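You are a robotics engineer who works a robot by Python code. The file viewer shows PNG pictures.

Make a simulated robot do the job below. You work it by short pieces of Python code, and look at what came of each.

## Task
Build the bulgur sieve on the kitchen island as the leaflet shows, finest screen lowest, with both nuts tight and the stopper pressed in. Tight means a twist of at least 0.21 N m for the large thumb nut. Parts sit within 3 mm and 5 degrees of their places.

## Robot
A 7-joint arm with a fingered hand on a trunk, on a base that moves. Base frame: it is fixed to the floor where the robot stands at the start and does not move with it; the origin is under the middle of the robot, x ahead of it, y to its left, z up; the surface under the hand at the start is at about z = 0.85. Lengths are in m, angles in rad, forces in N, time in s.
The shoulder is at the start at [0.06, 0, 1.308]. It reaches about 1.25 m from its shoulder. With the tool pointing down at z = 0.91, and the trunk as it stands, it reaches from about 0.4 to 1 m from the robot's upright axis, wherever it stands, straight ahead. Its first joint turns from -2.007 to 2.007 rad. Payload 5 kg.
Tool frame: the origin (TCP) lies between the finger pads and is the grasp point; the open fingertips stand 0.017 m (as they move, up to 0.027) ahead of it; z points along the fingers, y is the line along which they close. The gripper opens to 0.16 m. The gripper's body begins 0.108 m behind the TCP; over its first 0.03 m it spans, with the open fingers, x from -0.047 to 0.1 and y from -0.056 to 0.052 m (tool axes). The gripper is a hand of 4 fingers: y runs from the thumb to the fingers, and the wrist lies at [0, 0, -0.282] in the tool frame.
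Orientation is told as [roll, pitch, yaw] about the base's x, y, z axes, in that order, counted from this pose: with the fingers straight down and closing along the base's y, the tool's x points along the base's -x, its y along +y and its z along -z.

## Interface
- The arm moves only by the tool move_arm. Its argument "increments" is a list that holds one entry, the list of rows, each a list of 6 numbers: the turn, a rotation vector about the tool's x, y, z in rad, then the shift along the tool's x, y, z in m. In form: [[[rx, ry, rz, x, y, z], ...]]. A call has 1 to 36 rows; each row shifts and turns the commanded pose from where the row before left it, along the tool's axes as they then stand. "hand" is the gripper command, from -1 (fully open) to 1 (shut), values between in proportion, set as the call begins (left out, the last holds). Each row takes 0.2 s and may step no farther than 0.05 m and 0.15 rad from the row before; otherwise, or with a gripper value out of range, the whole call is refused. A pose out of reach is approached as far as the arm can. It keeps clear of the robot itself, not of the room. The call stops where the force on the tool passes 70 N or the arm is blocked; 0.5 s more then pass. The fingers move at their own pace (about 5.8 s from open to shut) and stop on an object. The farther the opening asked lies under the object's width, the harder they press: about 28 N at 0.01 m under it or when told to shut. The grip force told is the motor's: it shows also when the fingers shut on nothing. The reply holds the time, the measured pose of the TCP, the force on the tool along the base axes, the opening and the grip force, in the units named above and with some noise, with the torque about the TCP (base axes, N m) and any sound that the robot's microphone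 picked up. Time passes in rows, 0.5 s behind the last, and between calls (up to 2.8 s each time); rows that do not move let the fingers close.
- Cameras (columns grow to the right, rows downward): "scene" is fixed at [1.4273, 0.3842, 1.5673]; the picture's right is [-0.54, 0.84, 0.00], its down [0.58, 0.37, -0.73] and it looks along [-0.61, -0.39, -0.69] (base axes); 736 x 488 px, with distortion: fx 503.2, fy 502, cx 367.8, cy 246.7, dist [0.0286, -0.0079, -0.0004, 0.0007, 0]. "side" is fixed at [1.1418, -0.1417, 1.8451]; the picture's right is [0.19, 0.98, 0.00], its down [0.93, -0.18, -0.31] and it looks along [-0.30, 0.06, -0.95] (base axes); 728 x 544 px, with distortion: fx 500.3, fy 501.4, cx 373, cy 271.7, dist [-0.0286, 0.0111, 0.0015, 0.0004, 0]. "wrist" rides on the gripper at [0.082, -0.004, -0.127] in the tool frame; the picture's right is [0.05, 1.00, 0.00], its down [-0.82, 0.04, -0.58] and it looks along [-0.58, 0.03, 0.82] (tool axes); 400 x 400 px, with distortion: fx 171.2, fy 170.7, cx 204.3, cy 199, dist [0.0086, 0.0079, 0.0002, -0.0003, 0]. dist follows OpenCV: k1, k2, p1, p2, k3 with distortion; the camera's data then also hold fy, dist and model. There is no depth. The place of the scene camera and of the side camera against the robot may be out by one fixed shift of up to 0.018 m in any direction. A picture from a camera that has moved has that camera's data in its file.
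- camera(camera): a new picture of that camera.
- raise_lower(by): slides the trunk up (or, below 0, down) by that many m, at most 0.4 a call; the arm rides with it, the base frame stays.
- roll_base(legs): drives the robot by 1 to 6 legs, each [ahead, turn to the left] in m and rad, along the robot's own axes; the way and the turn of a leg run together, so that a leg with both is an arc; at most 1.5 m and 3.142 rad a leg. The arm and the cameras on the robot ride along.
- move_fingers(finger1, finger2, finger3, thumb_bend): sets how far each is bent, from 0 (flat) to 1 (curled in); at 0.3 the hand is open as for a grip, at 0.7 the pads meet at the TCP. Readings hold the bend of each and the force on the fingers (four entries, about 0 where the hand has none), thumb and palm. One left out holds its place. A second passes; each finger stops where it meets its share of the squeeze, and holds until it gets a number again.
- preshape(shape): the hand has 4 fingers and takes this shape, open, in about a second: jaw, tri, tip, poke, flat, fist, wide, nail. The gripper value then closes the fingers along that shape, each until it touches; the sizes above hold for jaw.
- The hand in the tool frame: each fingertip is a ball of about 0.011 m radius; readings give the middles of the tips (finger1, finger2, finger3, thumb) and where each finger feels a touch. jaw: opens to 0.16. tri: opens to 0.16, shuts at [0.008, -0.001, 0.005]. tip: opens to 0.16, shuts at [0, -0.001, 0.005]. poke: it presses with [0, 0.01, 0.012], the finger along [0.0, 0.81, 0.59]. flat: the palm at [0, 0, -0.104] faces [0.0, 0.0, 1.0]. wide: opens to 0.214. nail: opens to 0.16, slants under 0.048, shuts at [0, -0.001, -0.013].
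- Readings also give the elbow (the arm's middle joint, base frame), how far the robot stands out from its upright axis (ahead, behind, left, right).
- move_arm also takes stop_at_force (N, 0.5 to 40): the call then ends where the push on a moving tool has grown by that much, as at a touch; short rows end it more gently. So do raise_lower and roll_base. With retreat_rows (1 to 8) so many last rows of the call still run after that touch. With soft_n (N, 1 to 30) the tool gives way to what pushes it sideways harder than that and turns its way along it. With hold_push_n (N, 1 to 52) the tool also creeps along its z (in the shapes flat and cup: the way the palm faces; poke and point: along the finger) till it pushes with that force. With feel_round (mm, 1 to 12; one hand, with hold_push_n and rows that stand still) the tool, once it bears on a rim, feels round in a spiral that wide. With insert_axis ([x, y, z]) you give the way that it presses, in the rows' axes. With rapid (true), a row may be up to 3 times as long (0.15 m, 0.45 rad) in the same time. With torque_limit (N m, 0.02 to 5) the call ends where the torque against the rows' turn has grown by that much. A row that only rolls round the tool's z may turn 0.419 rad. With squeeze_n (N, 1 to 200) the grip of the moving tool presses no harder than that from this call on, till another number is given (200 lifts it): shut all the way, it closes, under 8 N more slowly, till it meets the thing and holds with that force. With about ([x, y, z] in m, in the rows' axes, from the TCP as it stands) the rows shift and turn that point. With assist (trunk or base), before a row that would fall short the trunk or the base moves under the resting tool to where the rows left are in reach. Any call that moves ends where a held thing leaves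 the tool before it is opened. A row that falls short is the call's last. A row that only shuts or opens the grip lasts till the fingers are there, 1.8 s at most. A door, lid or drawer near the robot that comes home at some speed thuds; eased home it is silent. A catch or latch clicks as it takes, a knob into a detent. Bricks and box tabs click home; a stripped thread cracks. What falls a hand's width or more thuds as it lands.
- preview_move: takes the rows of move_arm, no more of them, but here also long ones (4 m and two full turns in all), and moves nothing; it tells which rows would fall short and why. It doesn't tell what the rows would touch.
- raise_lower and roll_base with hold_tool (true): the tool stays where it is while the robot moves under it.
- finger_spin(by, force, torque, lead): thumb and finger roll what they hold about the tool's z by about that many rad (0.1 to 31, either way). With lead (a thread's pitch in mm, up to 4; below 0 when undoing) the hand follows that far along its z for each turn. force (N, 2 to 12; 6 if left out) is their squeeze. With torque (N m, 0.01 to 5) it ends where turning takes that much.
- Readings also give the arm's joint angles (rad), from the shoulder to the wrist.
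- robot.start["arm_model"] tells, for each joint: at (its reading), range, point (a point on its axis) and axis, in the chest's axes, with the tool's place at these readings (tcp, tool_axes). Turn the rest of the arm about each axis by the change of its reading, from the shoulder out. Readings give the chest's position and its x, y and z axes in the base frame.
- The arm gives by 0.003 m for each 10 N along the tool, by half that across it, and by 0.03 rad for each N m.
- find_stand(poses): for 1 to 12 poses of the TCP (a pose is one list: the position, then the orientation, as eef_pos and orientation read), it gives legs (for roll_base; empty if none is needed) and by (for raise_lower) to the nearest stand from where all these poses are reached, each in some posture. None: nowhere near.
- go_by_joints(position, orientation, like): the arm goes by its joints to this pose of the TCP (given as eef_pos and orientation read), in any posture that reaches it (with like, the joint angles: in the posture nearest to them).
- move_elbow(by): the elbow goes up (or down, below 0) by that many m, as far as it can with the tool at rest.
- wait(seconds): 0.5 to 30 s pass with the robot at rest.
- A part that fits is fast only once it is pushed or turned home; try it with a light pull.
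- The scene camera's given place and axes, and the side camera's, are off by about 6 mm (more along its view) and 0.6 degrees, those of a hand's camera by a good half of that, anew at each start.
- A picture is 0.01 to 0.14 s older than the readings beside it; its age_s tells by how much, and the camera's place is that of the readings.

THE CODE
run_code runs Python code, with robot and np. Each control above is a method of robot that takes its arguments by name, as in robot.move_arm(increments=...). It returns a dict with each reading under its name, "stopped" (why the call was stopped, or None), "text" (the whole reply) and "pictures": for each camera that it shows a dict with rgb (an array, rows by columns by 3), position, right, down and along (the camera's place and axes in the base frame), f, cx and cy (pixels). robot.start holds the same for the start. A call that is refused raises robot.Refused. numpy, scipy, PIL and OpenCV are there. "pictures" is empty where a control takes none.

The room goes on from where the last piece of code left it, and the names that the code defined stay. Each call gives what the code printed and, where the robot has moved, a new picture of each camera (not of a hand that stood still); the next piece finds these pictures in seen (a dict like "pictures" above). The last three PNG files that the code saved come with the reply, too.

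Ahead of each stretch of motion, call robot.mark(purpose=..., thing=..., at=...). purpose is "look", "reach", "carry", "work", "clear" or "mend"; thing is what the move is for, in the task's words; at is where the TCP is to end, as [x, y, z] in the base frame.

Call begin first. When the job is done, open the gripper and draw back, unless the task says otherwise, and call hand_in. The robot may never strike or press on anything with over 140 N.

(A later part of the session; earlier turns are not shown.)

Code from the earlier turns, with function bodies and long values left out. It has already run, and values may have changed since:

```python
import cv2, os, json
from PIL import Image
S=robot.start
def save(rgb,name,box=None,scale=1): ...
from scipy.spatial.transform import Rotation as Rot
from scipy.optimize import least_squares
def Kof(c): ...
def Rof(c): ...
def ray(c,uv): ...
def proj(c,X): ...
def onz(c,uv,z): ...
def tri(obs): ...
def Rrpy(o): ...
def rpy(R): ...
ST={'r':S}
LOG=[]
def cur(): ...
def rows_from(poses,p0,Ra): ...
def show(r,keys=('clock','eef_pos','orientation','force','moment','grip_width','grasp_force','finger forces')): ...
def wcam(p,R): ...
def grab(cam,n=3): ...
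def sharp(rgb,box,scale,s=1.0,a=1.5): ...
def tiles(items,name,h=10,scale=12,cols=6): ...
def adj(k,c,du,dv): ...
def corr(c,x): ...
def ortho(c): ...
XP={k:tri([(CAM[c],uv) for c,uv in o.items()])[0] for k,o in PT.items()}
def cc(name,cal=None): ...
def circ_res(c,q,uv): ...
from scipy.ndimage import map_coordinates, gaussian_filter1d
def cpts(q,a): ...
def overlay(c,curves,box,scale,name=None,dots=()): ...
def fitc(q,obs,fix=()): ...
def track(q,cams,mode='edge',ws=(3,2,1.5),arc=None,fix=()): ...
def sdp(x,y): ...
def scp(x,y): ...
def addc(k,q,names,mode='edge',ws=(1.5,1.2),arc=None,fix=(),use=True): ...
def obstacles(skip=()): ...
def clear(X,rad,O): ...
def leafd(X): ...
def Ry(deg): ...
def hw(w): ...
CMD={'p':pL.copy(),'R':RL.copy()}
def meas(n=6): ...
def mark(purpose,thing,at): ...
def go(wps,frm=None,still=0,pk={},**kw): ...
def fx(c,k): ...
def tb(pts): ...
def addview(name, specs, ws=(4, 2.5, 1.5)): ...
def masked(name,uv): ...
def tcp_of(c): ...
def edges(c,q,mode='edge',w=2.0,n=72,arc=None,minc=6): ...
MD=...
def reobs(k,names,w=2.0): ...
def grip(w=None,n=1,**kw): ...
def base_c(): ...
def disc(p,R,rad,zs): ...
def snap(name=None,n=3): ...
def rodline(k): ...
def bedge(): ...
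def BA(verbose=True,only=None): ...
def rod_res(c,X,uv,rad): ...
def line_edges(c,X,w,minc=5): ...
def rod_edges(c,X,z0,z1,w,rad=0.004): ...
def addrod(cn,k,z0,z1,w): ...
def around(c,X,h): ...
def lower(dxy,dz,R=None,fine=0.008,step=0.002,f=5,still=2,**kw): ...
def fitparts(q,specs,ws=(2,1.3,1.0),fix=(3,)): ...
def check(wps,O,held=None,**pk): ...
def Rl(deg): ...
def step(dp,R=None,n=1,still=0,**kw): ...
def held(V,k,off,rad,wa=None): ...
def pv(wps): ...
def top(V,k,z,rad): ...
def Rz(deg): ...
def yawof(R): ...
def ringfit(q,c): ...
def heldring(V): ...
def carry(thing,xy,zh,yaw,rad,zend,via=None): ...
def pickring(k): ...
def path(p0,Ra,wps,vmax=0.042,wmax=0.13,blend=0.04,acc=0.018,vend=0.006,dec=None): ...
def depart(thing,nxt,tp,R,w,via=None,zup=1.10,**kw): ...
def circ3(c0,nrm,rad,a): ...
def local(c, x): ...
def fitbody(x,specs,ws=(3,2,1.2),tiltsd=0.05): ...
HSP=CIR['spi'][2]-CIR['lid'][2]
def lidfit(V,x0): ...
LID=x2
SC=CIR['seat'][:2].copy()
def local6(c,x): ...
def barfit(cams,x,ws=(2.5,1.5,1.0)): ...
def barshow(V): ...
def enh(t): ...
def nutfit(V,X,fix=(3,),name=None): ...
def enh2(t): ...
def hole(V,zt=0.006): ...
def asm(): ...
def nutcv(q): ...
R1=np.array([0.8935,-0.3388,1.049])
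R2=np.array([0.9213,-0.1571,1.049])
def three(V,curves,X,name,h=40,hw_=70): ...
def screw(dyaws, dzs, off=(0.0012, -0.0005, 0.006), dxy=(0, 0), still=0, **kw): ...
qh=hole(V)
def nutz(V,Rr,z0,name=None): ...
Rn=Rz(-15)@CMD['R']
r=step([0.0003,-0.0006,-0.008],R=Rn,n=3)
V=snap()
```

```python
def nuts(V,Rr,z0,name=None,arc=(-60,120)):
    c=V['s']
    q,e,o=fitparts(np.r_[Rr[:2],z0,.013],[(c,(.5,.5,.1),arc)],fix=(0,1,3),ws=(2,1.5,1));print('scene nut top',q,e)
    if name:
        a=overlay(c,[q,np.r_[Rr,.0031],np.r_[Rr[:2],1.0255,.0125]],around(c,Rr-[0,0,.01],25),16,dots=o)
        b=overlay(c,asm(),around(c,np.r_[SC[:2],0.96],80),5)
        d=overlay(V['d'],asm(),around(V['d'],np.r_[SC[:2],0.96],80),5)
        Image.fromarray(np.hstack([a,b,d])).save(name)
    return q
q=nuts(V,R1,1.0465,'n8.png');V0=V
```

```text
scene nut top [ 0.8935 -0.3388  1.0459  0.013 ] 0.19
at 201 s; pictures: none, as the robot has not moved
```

View /workdir/runs/start0/n8.png

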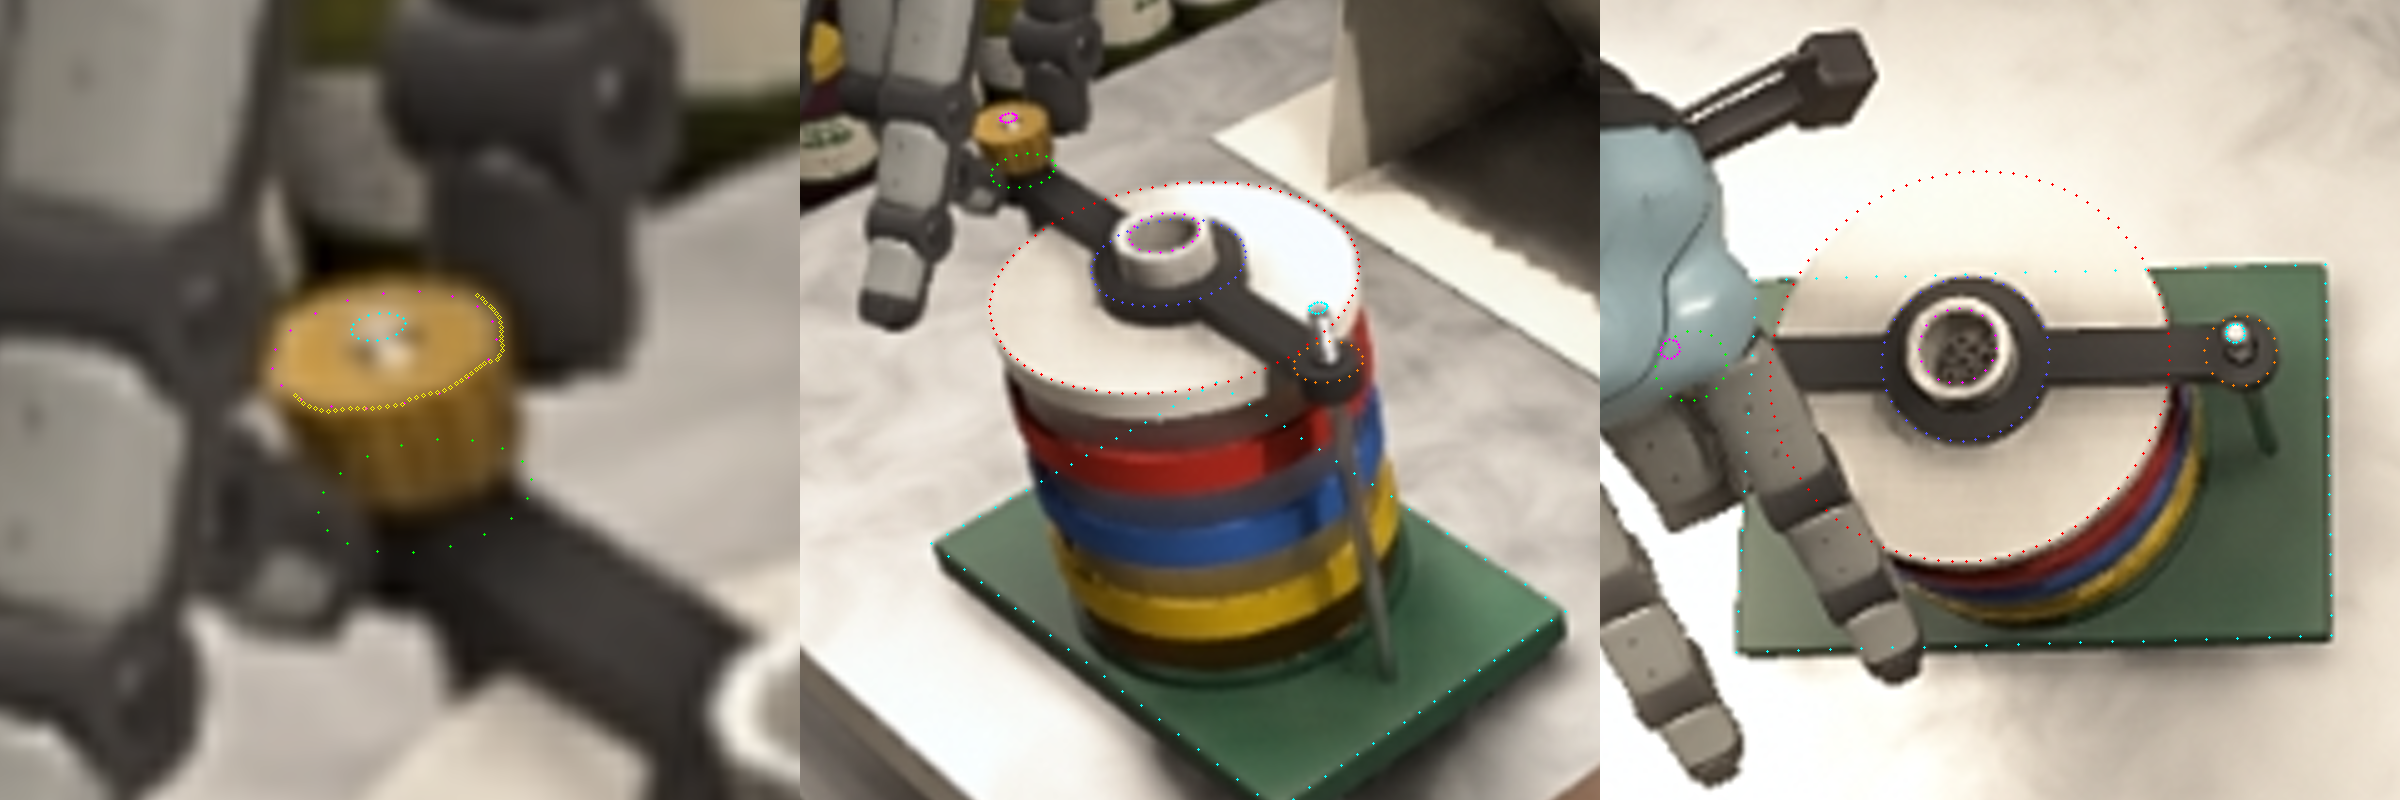

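```python
def spin(**kw):
    r=robot.finger_spin(**kw);ST['r']=r;LOG.append(r);show(r)
    print('  ',[l for l in r['text'].split('\n') if l.split(':')[0] not in S],r['fingertips']);return r
r=spin(by=12.6,force=7,torque=0.12,lead=1.25)
V=snap();q,qb=nutz(V,R1,1.0455,'n9.png');print('axis in tool',V['R'].T@(np.r_[R1[:2],1.038]-V['p']));q=nuts(V,R1,1.044,'n10.png')
```

```text
stopped: the twist at the wrist rose to the torque asked for | clock=214.8 | eef_pos=[0.8888, -0.338, 1.0426] | orientation=[-0.003, -0.01, -3.009] | force=[-1.2, -0.8, -0.6] | moment=[0.0, -0.03, 0.0] | grip_width=0.0307 | grasp_force=0.0 | finger forces=[0.0, 0.4, 0.0, 0.1, 0.3, 0.1]
   ['mean force: [-2.1, -0.43, 0.15]', 'touch: [-, [0.0036, 0.017, 0.0063], -, [0.0067, -0.0238, 0.0142]]', 'fingers rolled: 1.553', 'strokes: 3'] [[0.0305, 0.1033, 0.0021], [0.0001, 0.0256, 0.0056], [-0.03, 0.0994, 0.0033], [0.0003, -0.0255, 0.0029]]
tcp by camera [ 0.8903 -0.3368  1.0438] [-0.0033 -0.0144 -3.0101]
nut top [ 0.8935 -0.3388  1.0422  0.013 ] 0.35 bottom [ 0.8935 -0.3388  1.0255  0.013 ] 0.21
axis in tool [0.003  0.0024 0.0057]
scene nut top [ 0.8935 -0.3388  1.0448  0.013 ] 0.25
at 215 s; pictures: scene, wrist, side, n9.png
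```

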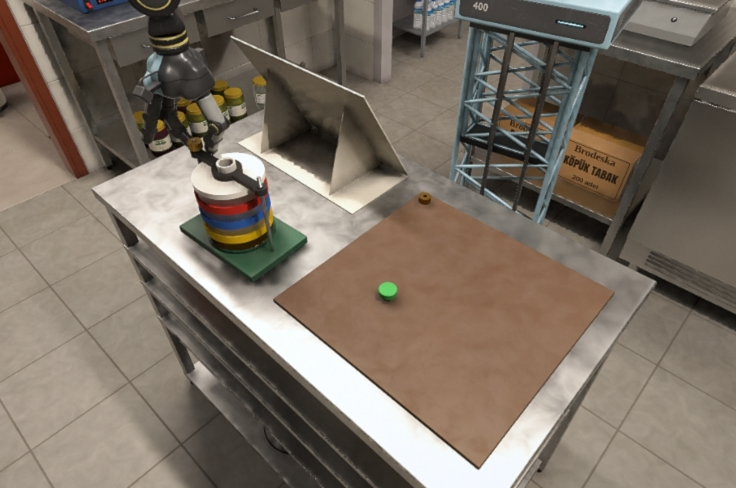

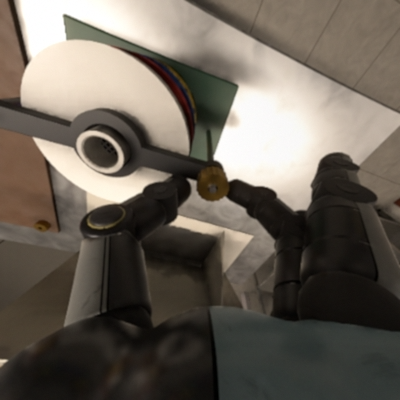

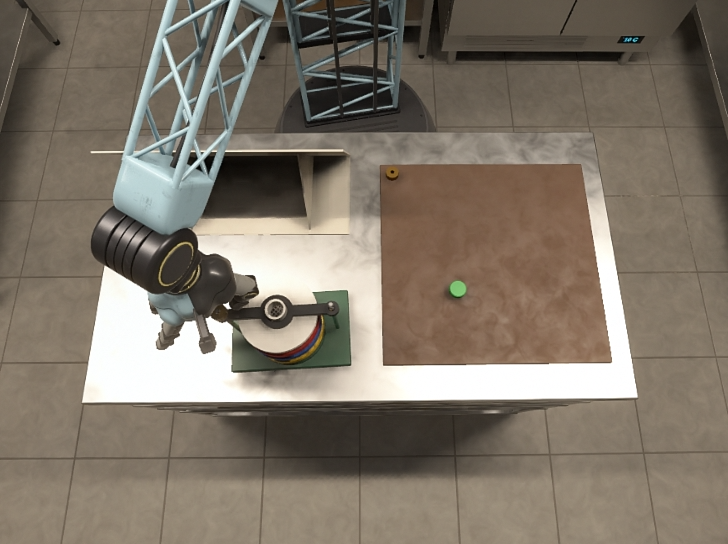

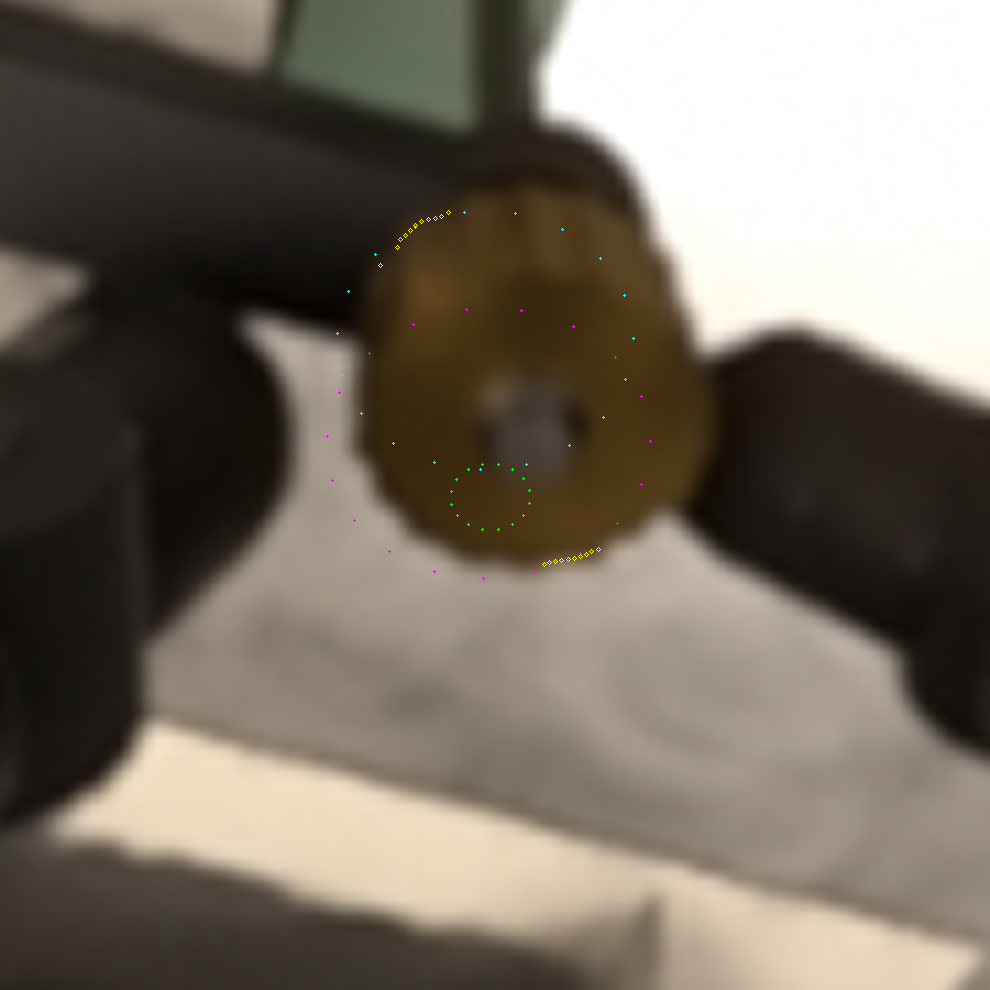

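View /workdir/runs/start0/n10.png

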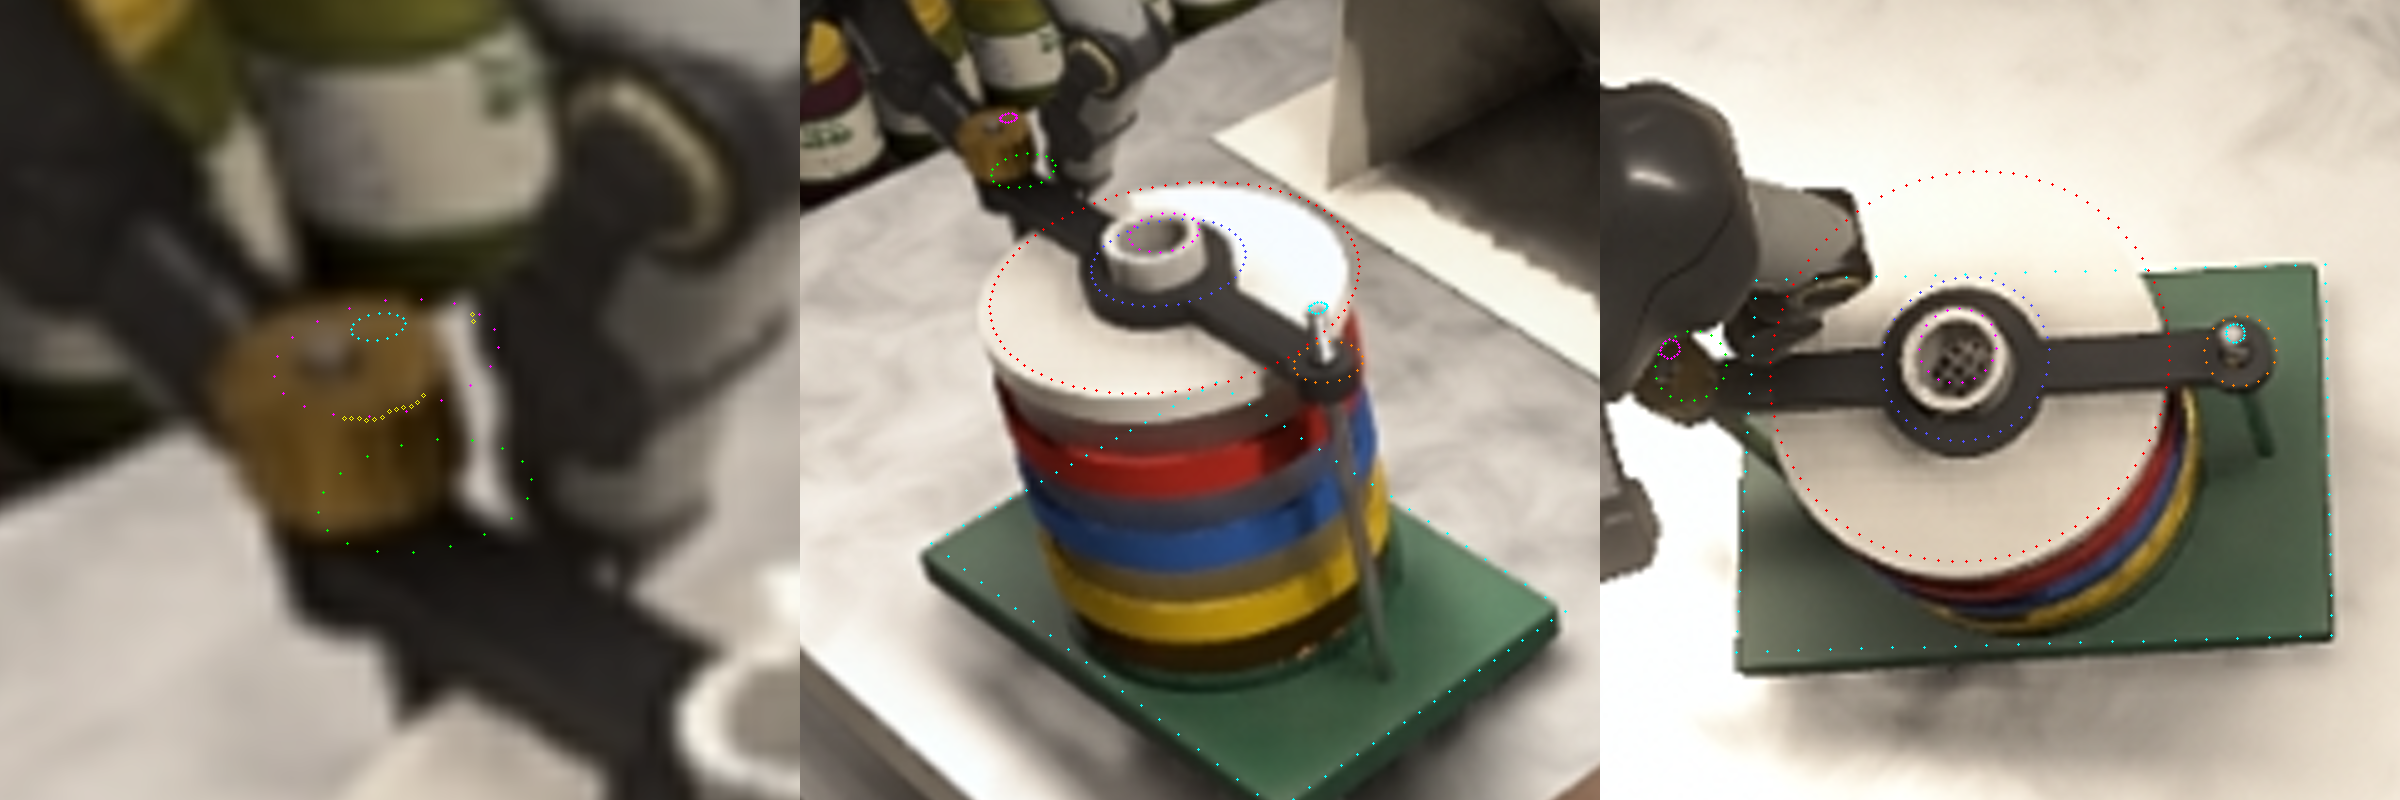

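```python
B0={k:np.array(XP[k],float).copy() for k in('b0','b1','b2','b3','rod1','rod2')};SC0=np.array(SC,float).copy();LID0=LID.copy()
def xf(X,t):
    X=np.atleast_2d(np.array(X,float)).copy();c,s=np.cos(t[2]),np.sin(t[2]);d=X[:,:2]-SC0
    X[:,:2]=SC0+t[:2]+d@np.array([[c,s],[-s,c]]);return X
def seg_edges(c,A,B,w=2.5,n=30,minc=5):
    X=np.linspace(A,B,n+4)[2:-2];p=proj(c,X);t=p[-1]-p[0];t/=np.linalg.norm(t);nn=np.array([t[1],-t[0]])
    s=np.arange(-w-3,w+3.01,.1);img=c['rgb'].astype(np.float32);out=[]
    for pi in p:
        xy=pi+s[:,None]*nn;v=np.stack([map_coordinates(img[...,k],[xy[:,1],xy[:,0]],order=1,mode='nearest') for k in range(3)],-1)
        g=np.linalg.norm(gaussian_filter1d(v,6,axis=0,order=1),axis=1)*10;j=np.where(np.abs(s)<=w,g,-1).argmax()
        if abs(s[j])<w-.11 and g[j]>minc: out.append(pi+s[j]*nn)
    return np.array(out).reshape(-1,2)
# direct image alignment of the base plate against the reference pictures V0
def basepts():
    P=[]
    for a,b in(('b0','b1'),('b1','b2'),('b2','b3'),('b3','b0')):
        A,B=B0[a],B0[b];d=(B-A)/np.linalg.norm(B-A);nrm=np.array([-d[1],d[0],0])
        for u in np.linspace(0,1,80):
            for o in np.linspace(-.006,.012,13): P.append(A+(B-A)*u+nrm*o)
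    return np.array(P)
BP=basepts()
def samp(c,X,sig):
    im=cv2.GaussianBlur(c['rgb'].astype(np.float32),(0,0),sig);p=proj(c,X);im=np.log(im+15)
    return np.stack([map_coordinates(im[...,k],[p[:,1],p[:,0]],order=1) for k in range(3)],-1)
def basefit(V,t0=(0,0,0)):
    t=np.array(t0,float);sel={}
    for k in 'sd':
        p=proj(V0[k],BP);m=np.ones(len(BP),bool)
        for z in np.linspace(.87,1.02,8):
            pc=proj(V0[k],cpts(np.r_[SC0,z,.082],np.linspace(0,6.283,40))).astype(np.float32)
            m&=np.array([cv2.pointPolygonTest(pc,(float(a),float(b)),False)<0 for a,b in p])
        if k=='d': m&=(BP[:,1]>-0.2)|(BP[:,0]>0.95)
        sel[k]=BP[m]
    for sig in(2,0.8):
        ref={k:samp(V0[k],sel[k],sig) for k in 'sd'}
        def f(t):
            o=[]
            for k in 'sd':
                d=samp(V[k],xf(sel[k],t),sig)-ref[k];o.append((d-np.median(d,0)).ravel())
            return np.concatenate(o)
        s=least_squares(f,t,x_scale=[.001,.001,.01],diff_step=None,jac=lambda t:np.stack([(f(t+e)-f(t-e))/(2*e.sum()) for e in np.diag([2e-4,2e-4,2e-3])],1),loss='cauchy',f_scale=.04);t=s.x
    global R1,R2,SC,LID,TB
    for k in B0: XP[k]=xf(B0[k],t)[0]
    R1,R2=XP['rod1'],XP['rod2'];SC=SC0+t[:2];LID=LID0.copy();LID[:3]=xf(LID0[:3],t)[0];TB=t
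    print('base moved',t[:2]*1000,np.degrees(t[2]),'res',np.median(np.abs(s.fun)),'R1',R1,'R2',R2);return t
t=basefit(V,(0.003,-0.001,0.03))
ql,e,o=fitparts(np.r_[LID[:2],LID[2]+HSP,.0127],[(V['s'],MD['spi'],None),(V['d'],MD['spi'],None),(V['w'],MD['spi'],None)]);print('spout',ql,e,ql[:2]-SC)
q,qb=nutz(V,R1,1.0455,'n9.png');print('axis in tool',V['R'].T@(np.r_[R1[:2],1.038]-V['p']));q=nuts(V,R1,1.045,'n10.png')
```

```text
base moved [ 3.6233 -1.8653] 1.9511667454060977 res 0.031812668 R1 [ 0.9003 -0.3411  1.0488] R2 [ 0.9218 -0.1585  1.0488]
spout [ 0.9104 -0.2492  1.0387  0.0127] 0.21 [-0.0006  0.0007]
nut top [ 0.9003 -0.3411  1.048   0.013 ] 0.2 bottom [ 0.9003 -0.3411  1.034   0.013 ] 0.22
axis in tool [0.0094 0.0056 0.0056]
scene nut top [ 0.9003 -0.3411  1.0456  0.013 ] 0.23
at 215 s; pictures: n9.png
```

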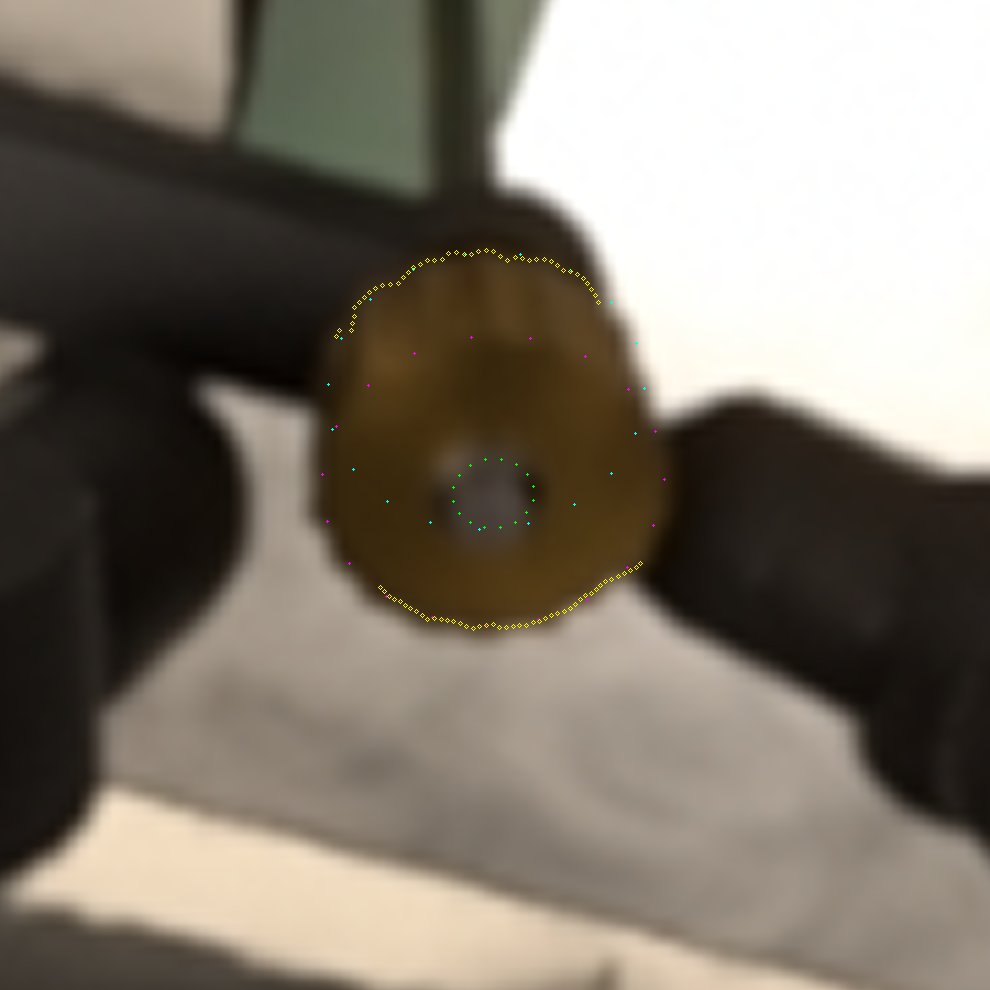

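View /workdir/runs/start0/n10.png

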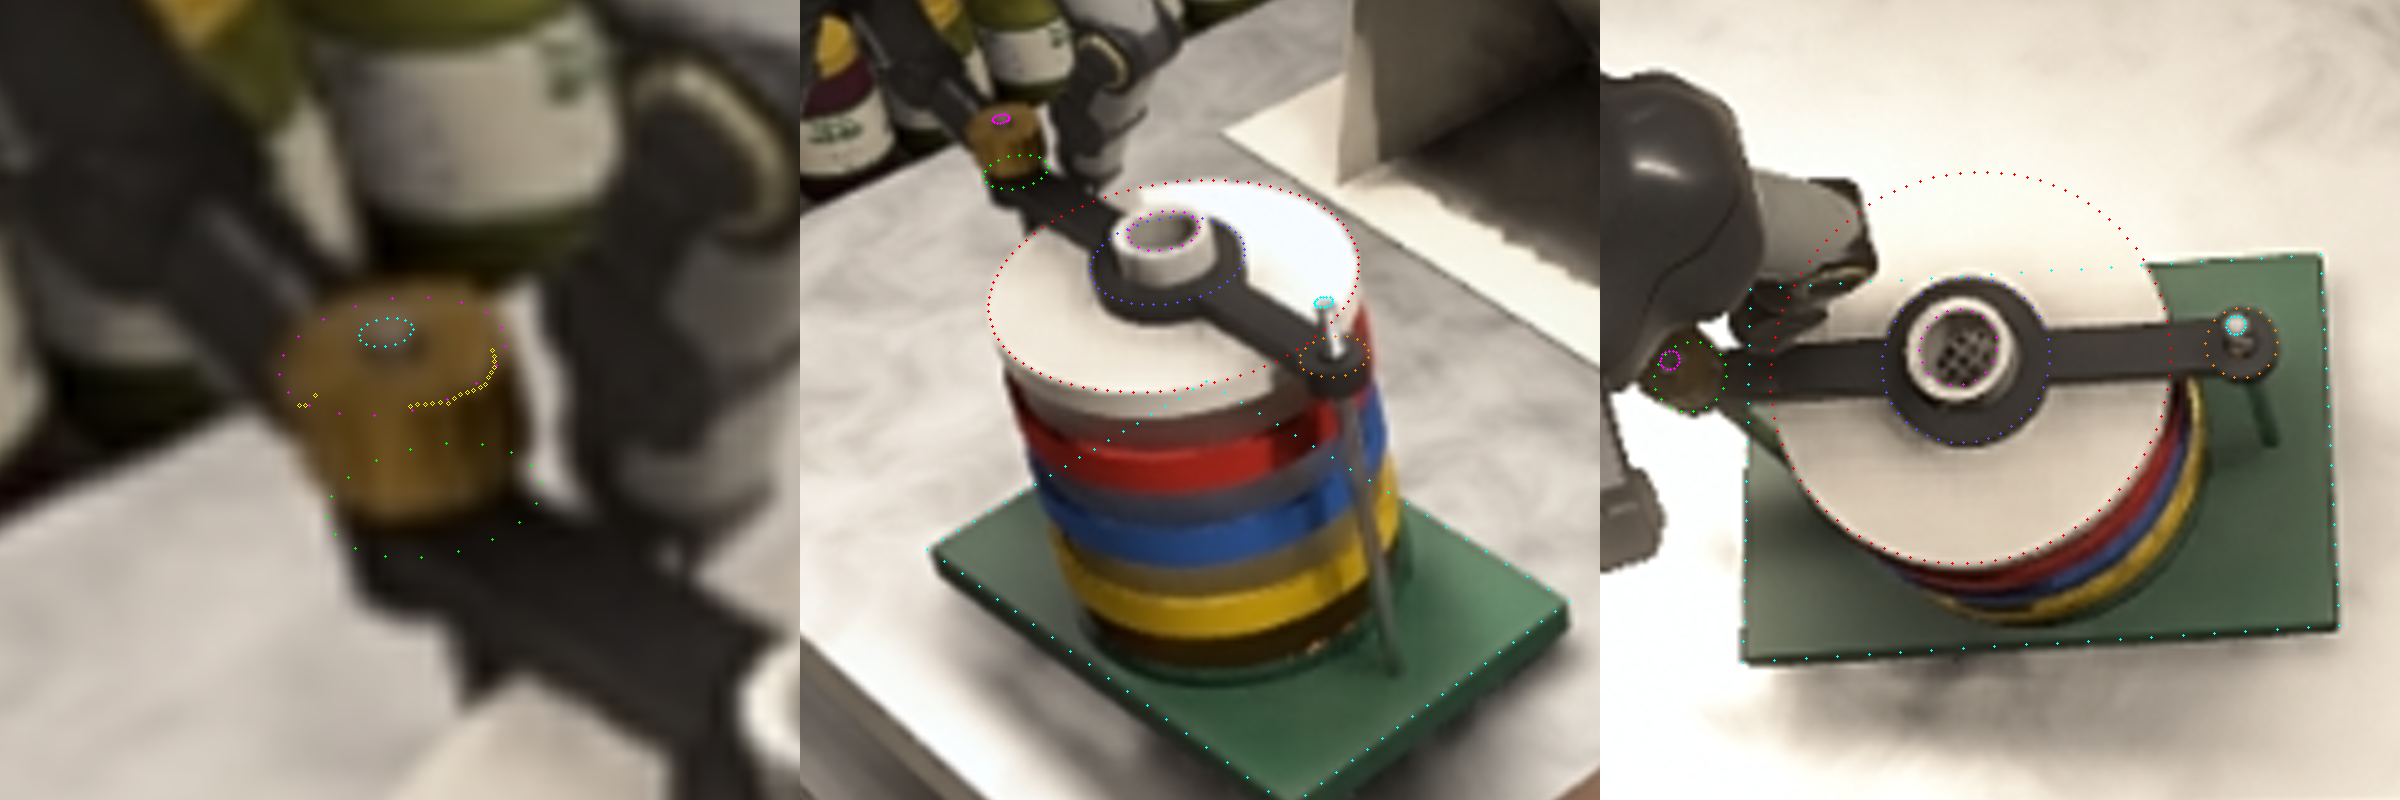

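```python
print(CMD)
def rollto(R,yaw): 
    d=(yawof(R)-yaw+180)%360-180;return R@Rot.from_rotvec([0,0,np.radians(d)]).as_matrix()
CMD['R']=rollto(CMD['R'],-172.4);CMD['p'][2]=1.0442
print(yawof(CMD['R']))
p0=CMD['p'].copy();tp=p0+np.r_[R1[:2]-B0['rod1'][:2],0.0048]
mark('mend','thumb nut',np.r_[R1[:2],1.049])
wps=[(p0+[0.002,-0.001,0.004],Ry(-160)),(tp,Ry(-125)),(tp,Ry(-42))]
r=go(wps,pk=dict(wmax=0.145,acc=0.02,vend=0.015),hand=hw(0.038))
V=snap();t=basefit(V,TB);q,qb=nutz(V,R1,1.0455,'n11.png');print('axis in tool',V['R'].T@(np.r_[R1[:2],1.04]-V['p']))
```

```text
{'p': array([ 0.8923, -0.3394,  1.0448]), 'R': array([[-0.2609,  0.9653,  0.0077],
       [ 0.9654,  0.2609,  0.0021],
       [ 0.    ,  0.008 , -1.    ]])}
-172.4002380748249
stopped: None | clock=219.1 | eef_pos=[0.8948, -0.3405, 1.0476] | orientation=[-0.013, 0.01, -0.732] | force=[1.3, -0.1, 0.0] | moment=[-0.01, 0.0, -0.02] | grip_width=0.0396 | grasp_force=0.1 | finger forces=[0.1, 0.8, 0.0, 0.1, 0.0, 0.0]
  rows 18 err [-0.0042  0.0011 -0.0014] [-0.003   0.0161  0.0011]
   ['touch: [-, [0.0055, 0.0282, 0.0188], -, -]']
tcp by camera [ 0.8965 -0.3402  1.0476] [-0.0126  0.0079 -0.7348]
base moved [ 3.5031 -1.8371] 1.941545370934592 res 0.015781403 R1 [ 0.9001 -0.341   1.0488] R2 [ 0.9217 -0.1585  1.0488]
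nut top [ 0.9001 -0.341   1.0452  0.013 ] 0.29 bottom [ 0.9001 -0.341   1.0292  0.013 ] 0.25
axis in tool [-0.0033  0.0019  0.0076]
at 219 s; pictures: scene, wrist, side, n11.png
```

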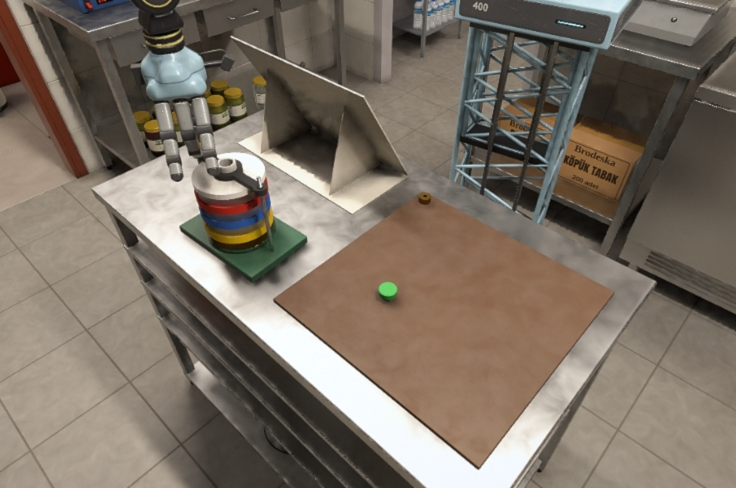

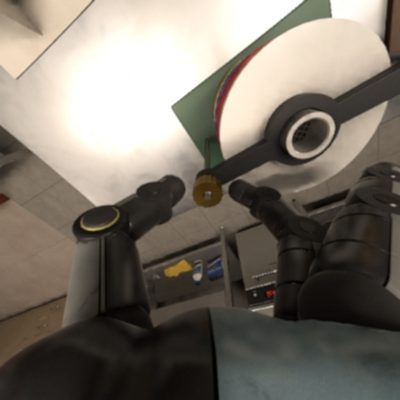

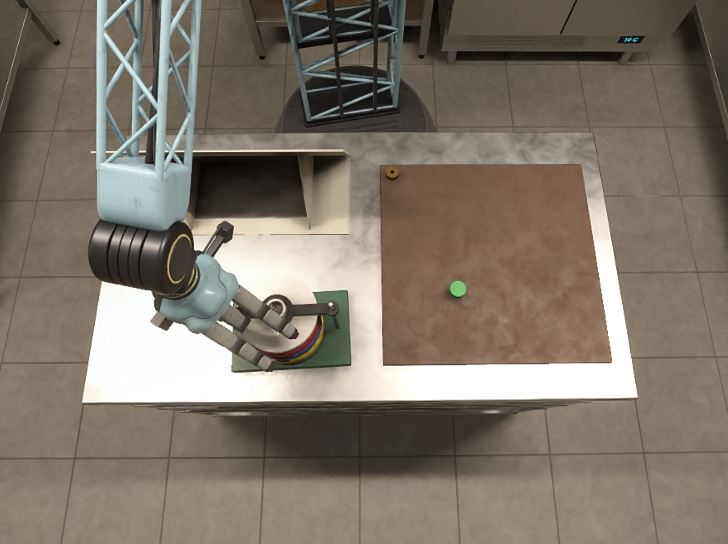

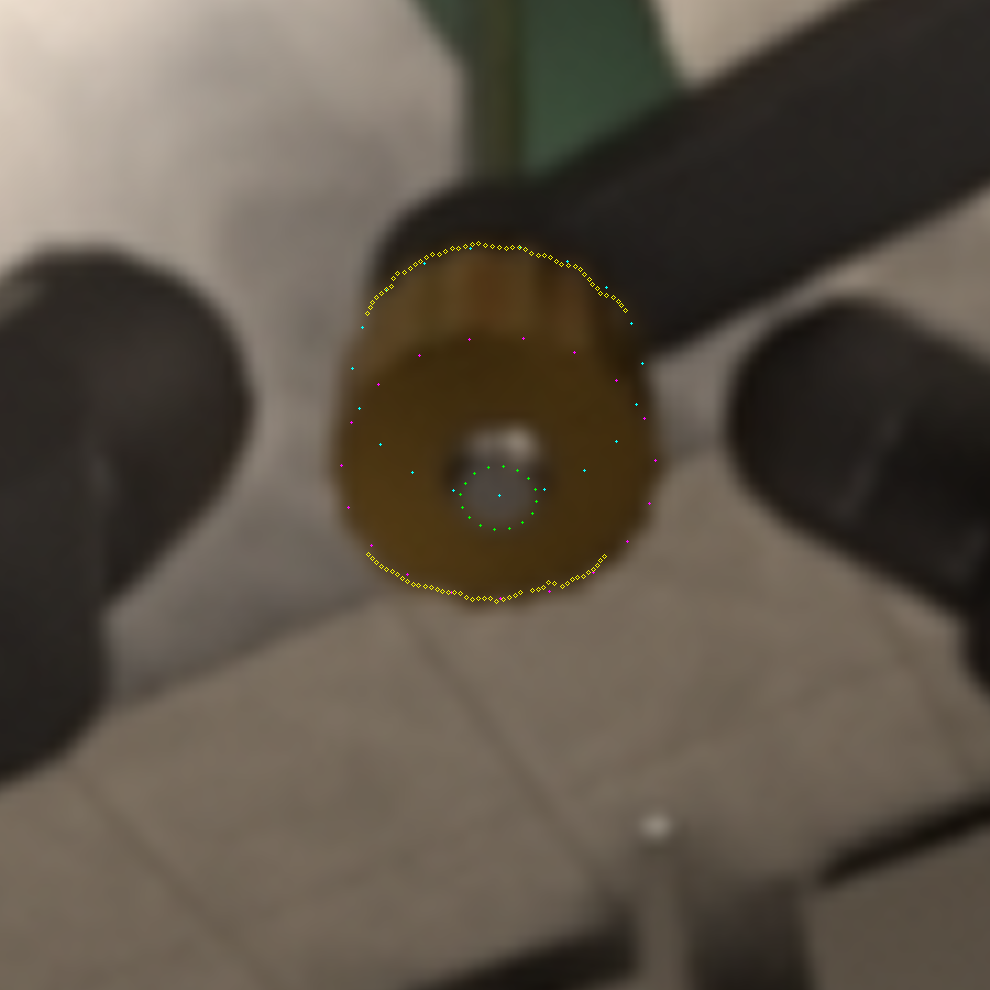

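```python
CMD['p']=V['p'].copy();CMD['R']=Rrpy([-0.0128,0.009,-0.7325])
mark('work','thumb nut',np.r_[R1[:2],1.049])
tp=np.r_[R1[:2],1.0500]
r=step(tp-CMD['p'],R=Ry(-48),n=2,hand=hw(0.032))
V=snap();print('axis in tool',V['R'].T@(np.r_[R1[:2],1.04]-V['p']))
def roll(angs,still=0,**kw):
    rows=[[0,0,float(a),0,0,0] for a in angs]+[[0.]*6]*still
    r=robot.move_arm(increments=[rows],**kw);ST['r']=r;LOG.append(r);show(r)
    print('  ',[l for l in r['text'].split('\n') if l.split(':')[0] not in S],r['fingertips'],r['joint angles'])
    p,Rm=cur()
    if r['stopped']: CMD['R']=rollto(CMD['R'],yawof(Rm))
    else: CMD['R']=CMD['R']@Rot.from_rotvec([0,0,sum(angs)]).as_matrix()
    if 'hold_push_n' in kw: CMD['p'][2]=p[2]
    print('  err',p-CMD['p'],'yaw',yawof(Rm));return r
A=[0.15,0.3]+[0.38]*9+[0.22,0.1]
print(np.degrees(sum(A)),robot.preview_move(increments=[[[0,0,a,0,0,0] for a in A]])['text'])
```

```text
stopped: None | clock=220.0 | eef_pos=[0.8993, -0.3414, 1.0492] | orientation=[-0.002, 0.011, -0.839] | force=[0.2, -0.4, 0.1] | moment=[-0.04, 0.01, -0.01] | grip_width=0.0323 | grasp_force=0.0 | finger forces=[0.0, 0.1, 0.1, 0.2, 0.1, 0.1]
   [] [[0.0297, 0.1212, -0.0111], [0.0003, 0.0254, 0.0066], [-0.03, 0.1198, -0.0095], [-0.0001, -0.0279, 0.004]]
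tcp by camera [ 0.9    -0.3414  1.0487] [-0.0003  0.0071 -0.8338]
axis in tool [0.0001 0.0003 0.0087]
240.06931615981495 every row is in reach
fingertips at the last pose, as now bent (base frame): [[0.775, -0.333, 1.062], [0.874, -0.333, 1.044], [0.794, -0.276, 1.061], [0.926, -0.35, 1.046]]
at 220 s; pictures: scene, wrist, side
```

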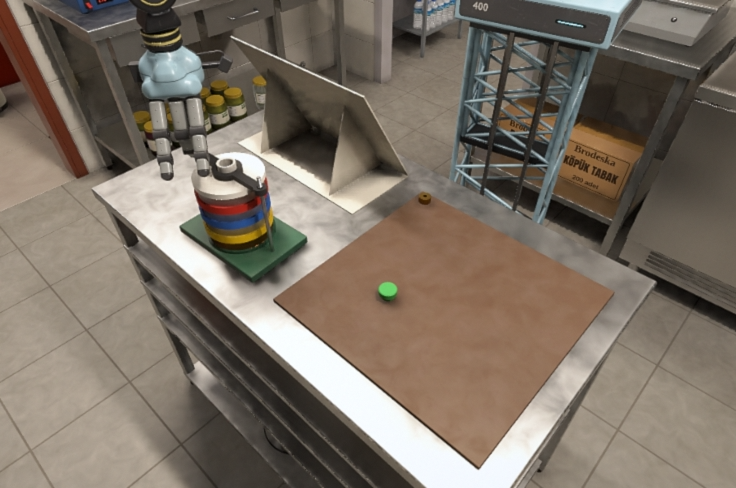

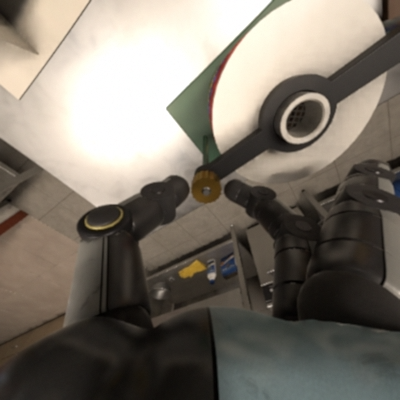

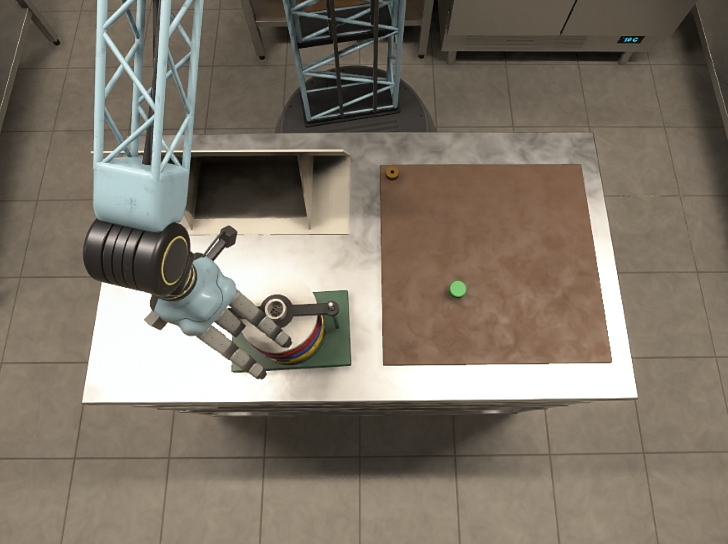

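```python
Va=V
r=grip(squeeze_n=10)
r=roll(A,torque_limit=0.12,hold_push_n=1.5)
V=snap();t=basefit(V,TB);q,qb=nutz(V,R1,1.0455,'n12.png');print('axis in tool',V['R'].T@(np.r_[R1[:2],1.04]-V['p']));q=nuts(V,R1,1.045,'n13.png')
```

```text
stopped: None | clock=222.4 | eef_pos=[0.8993, -0.3415, 1.0492] | orientation=[-0.002, 0.011, -0.834] | force=[-0.2, -0.3, 0.8] | moment=[-0.04, 0.01, 0.0] | grip_width=0.0244 | grasp_force=10.0 | finger forces=[0.1, 7.5, 0.0, 0.0, 8.1, 0.0]
  tips [[0.0293, 0.0944, 0.0044], [0.0003, 0.0218, 0.0061], [-0.0304, 0.0994, 0.0041], [0.0002, -0.0239, 0.0043]] [0.26, 0.65, 0.23, 0.64]
   ['mean force: [-0.48, 0.08, 0.06]', 'touch: [-, [0.0005, 0.0128, 0.0053], -, [0.0004, -0.0139, 0.0042]]']
stopped: None | clock=226.9 | eef_pos=[0.8999, -0.3416, 1.0472] | orientation=[0.003, -0.004, 1.251] | force=[-3.1, 0.1, 0.7] | moment=[0.04, 0.04, -0.02] | grip_width=0.0253 | grasp_force=9.9 | finger forces=[0.1, 10.2, 0.0, 0.1, 7.3, 0.1]
   ['touch: [-, [-0.0002, 0.0147, 0.005], -, [0.0, -0.0127, 0.0029]]', "joints allow a turn about the tool's z of: [0.524, -6.283]"] [[0.0293, 0.0944, 0.0044], [-0.0003, 0.0221, 0.0052], [-0.0305, 0.0957, 0.004], [0.0003, -0.0215, 0.0031]] [0.007, 1.101, -0.805, 1.25, 0.801, 1.117, 2.587]
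  err [-0.0002 -0.0006  0.    ] yaw 71.67702017086596
tcp by camera [ 0.9005 -0.3411  1.0475] [ 0.0057 -0.0049  1.2505]
base moved [ 3.5923 -1.8022] 1.89898455444569 res 0.031882524 R1 [ 0.9002 -0.341   1.0488] R2 [ 0.9219 -0.1585  1.0488]
nut top [ 0.9002 -0.341   1.0473  0.013 ] 0.31 bottom [ 0.9002 -0.341   1.0295  0.013 ] 0.22
axis in tool [0.0001 0.0003 0.0075]
scene nut top [ 0.9002 -0.341   1.045   0.013 ] 0.1
at 227 s; pictures: scene, wrist, side, n12.png
```

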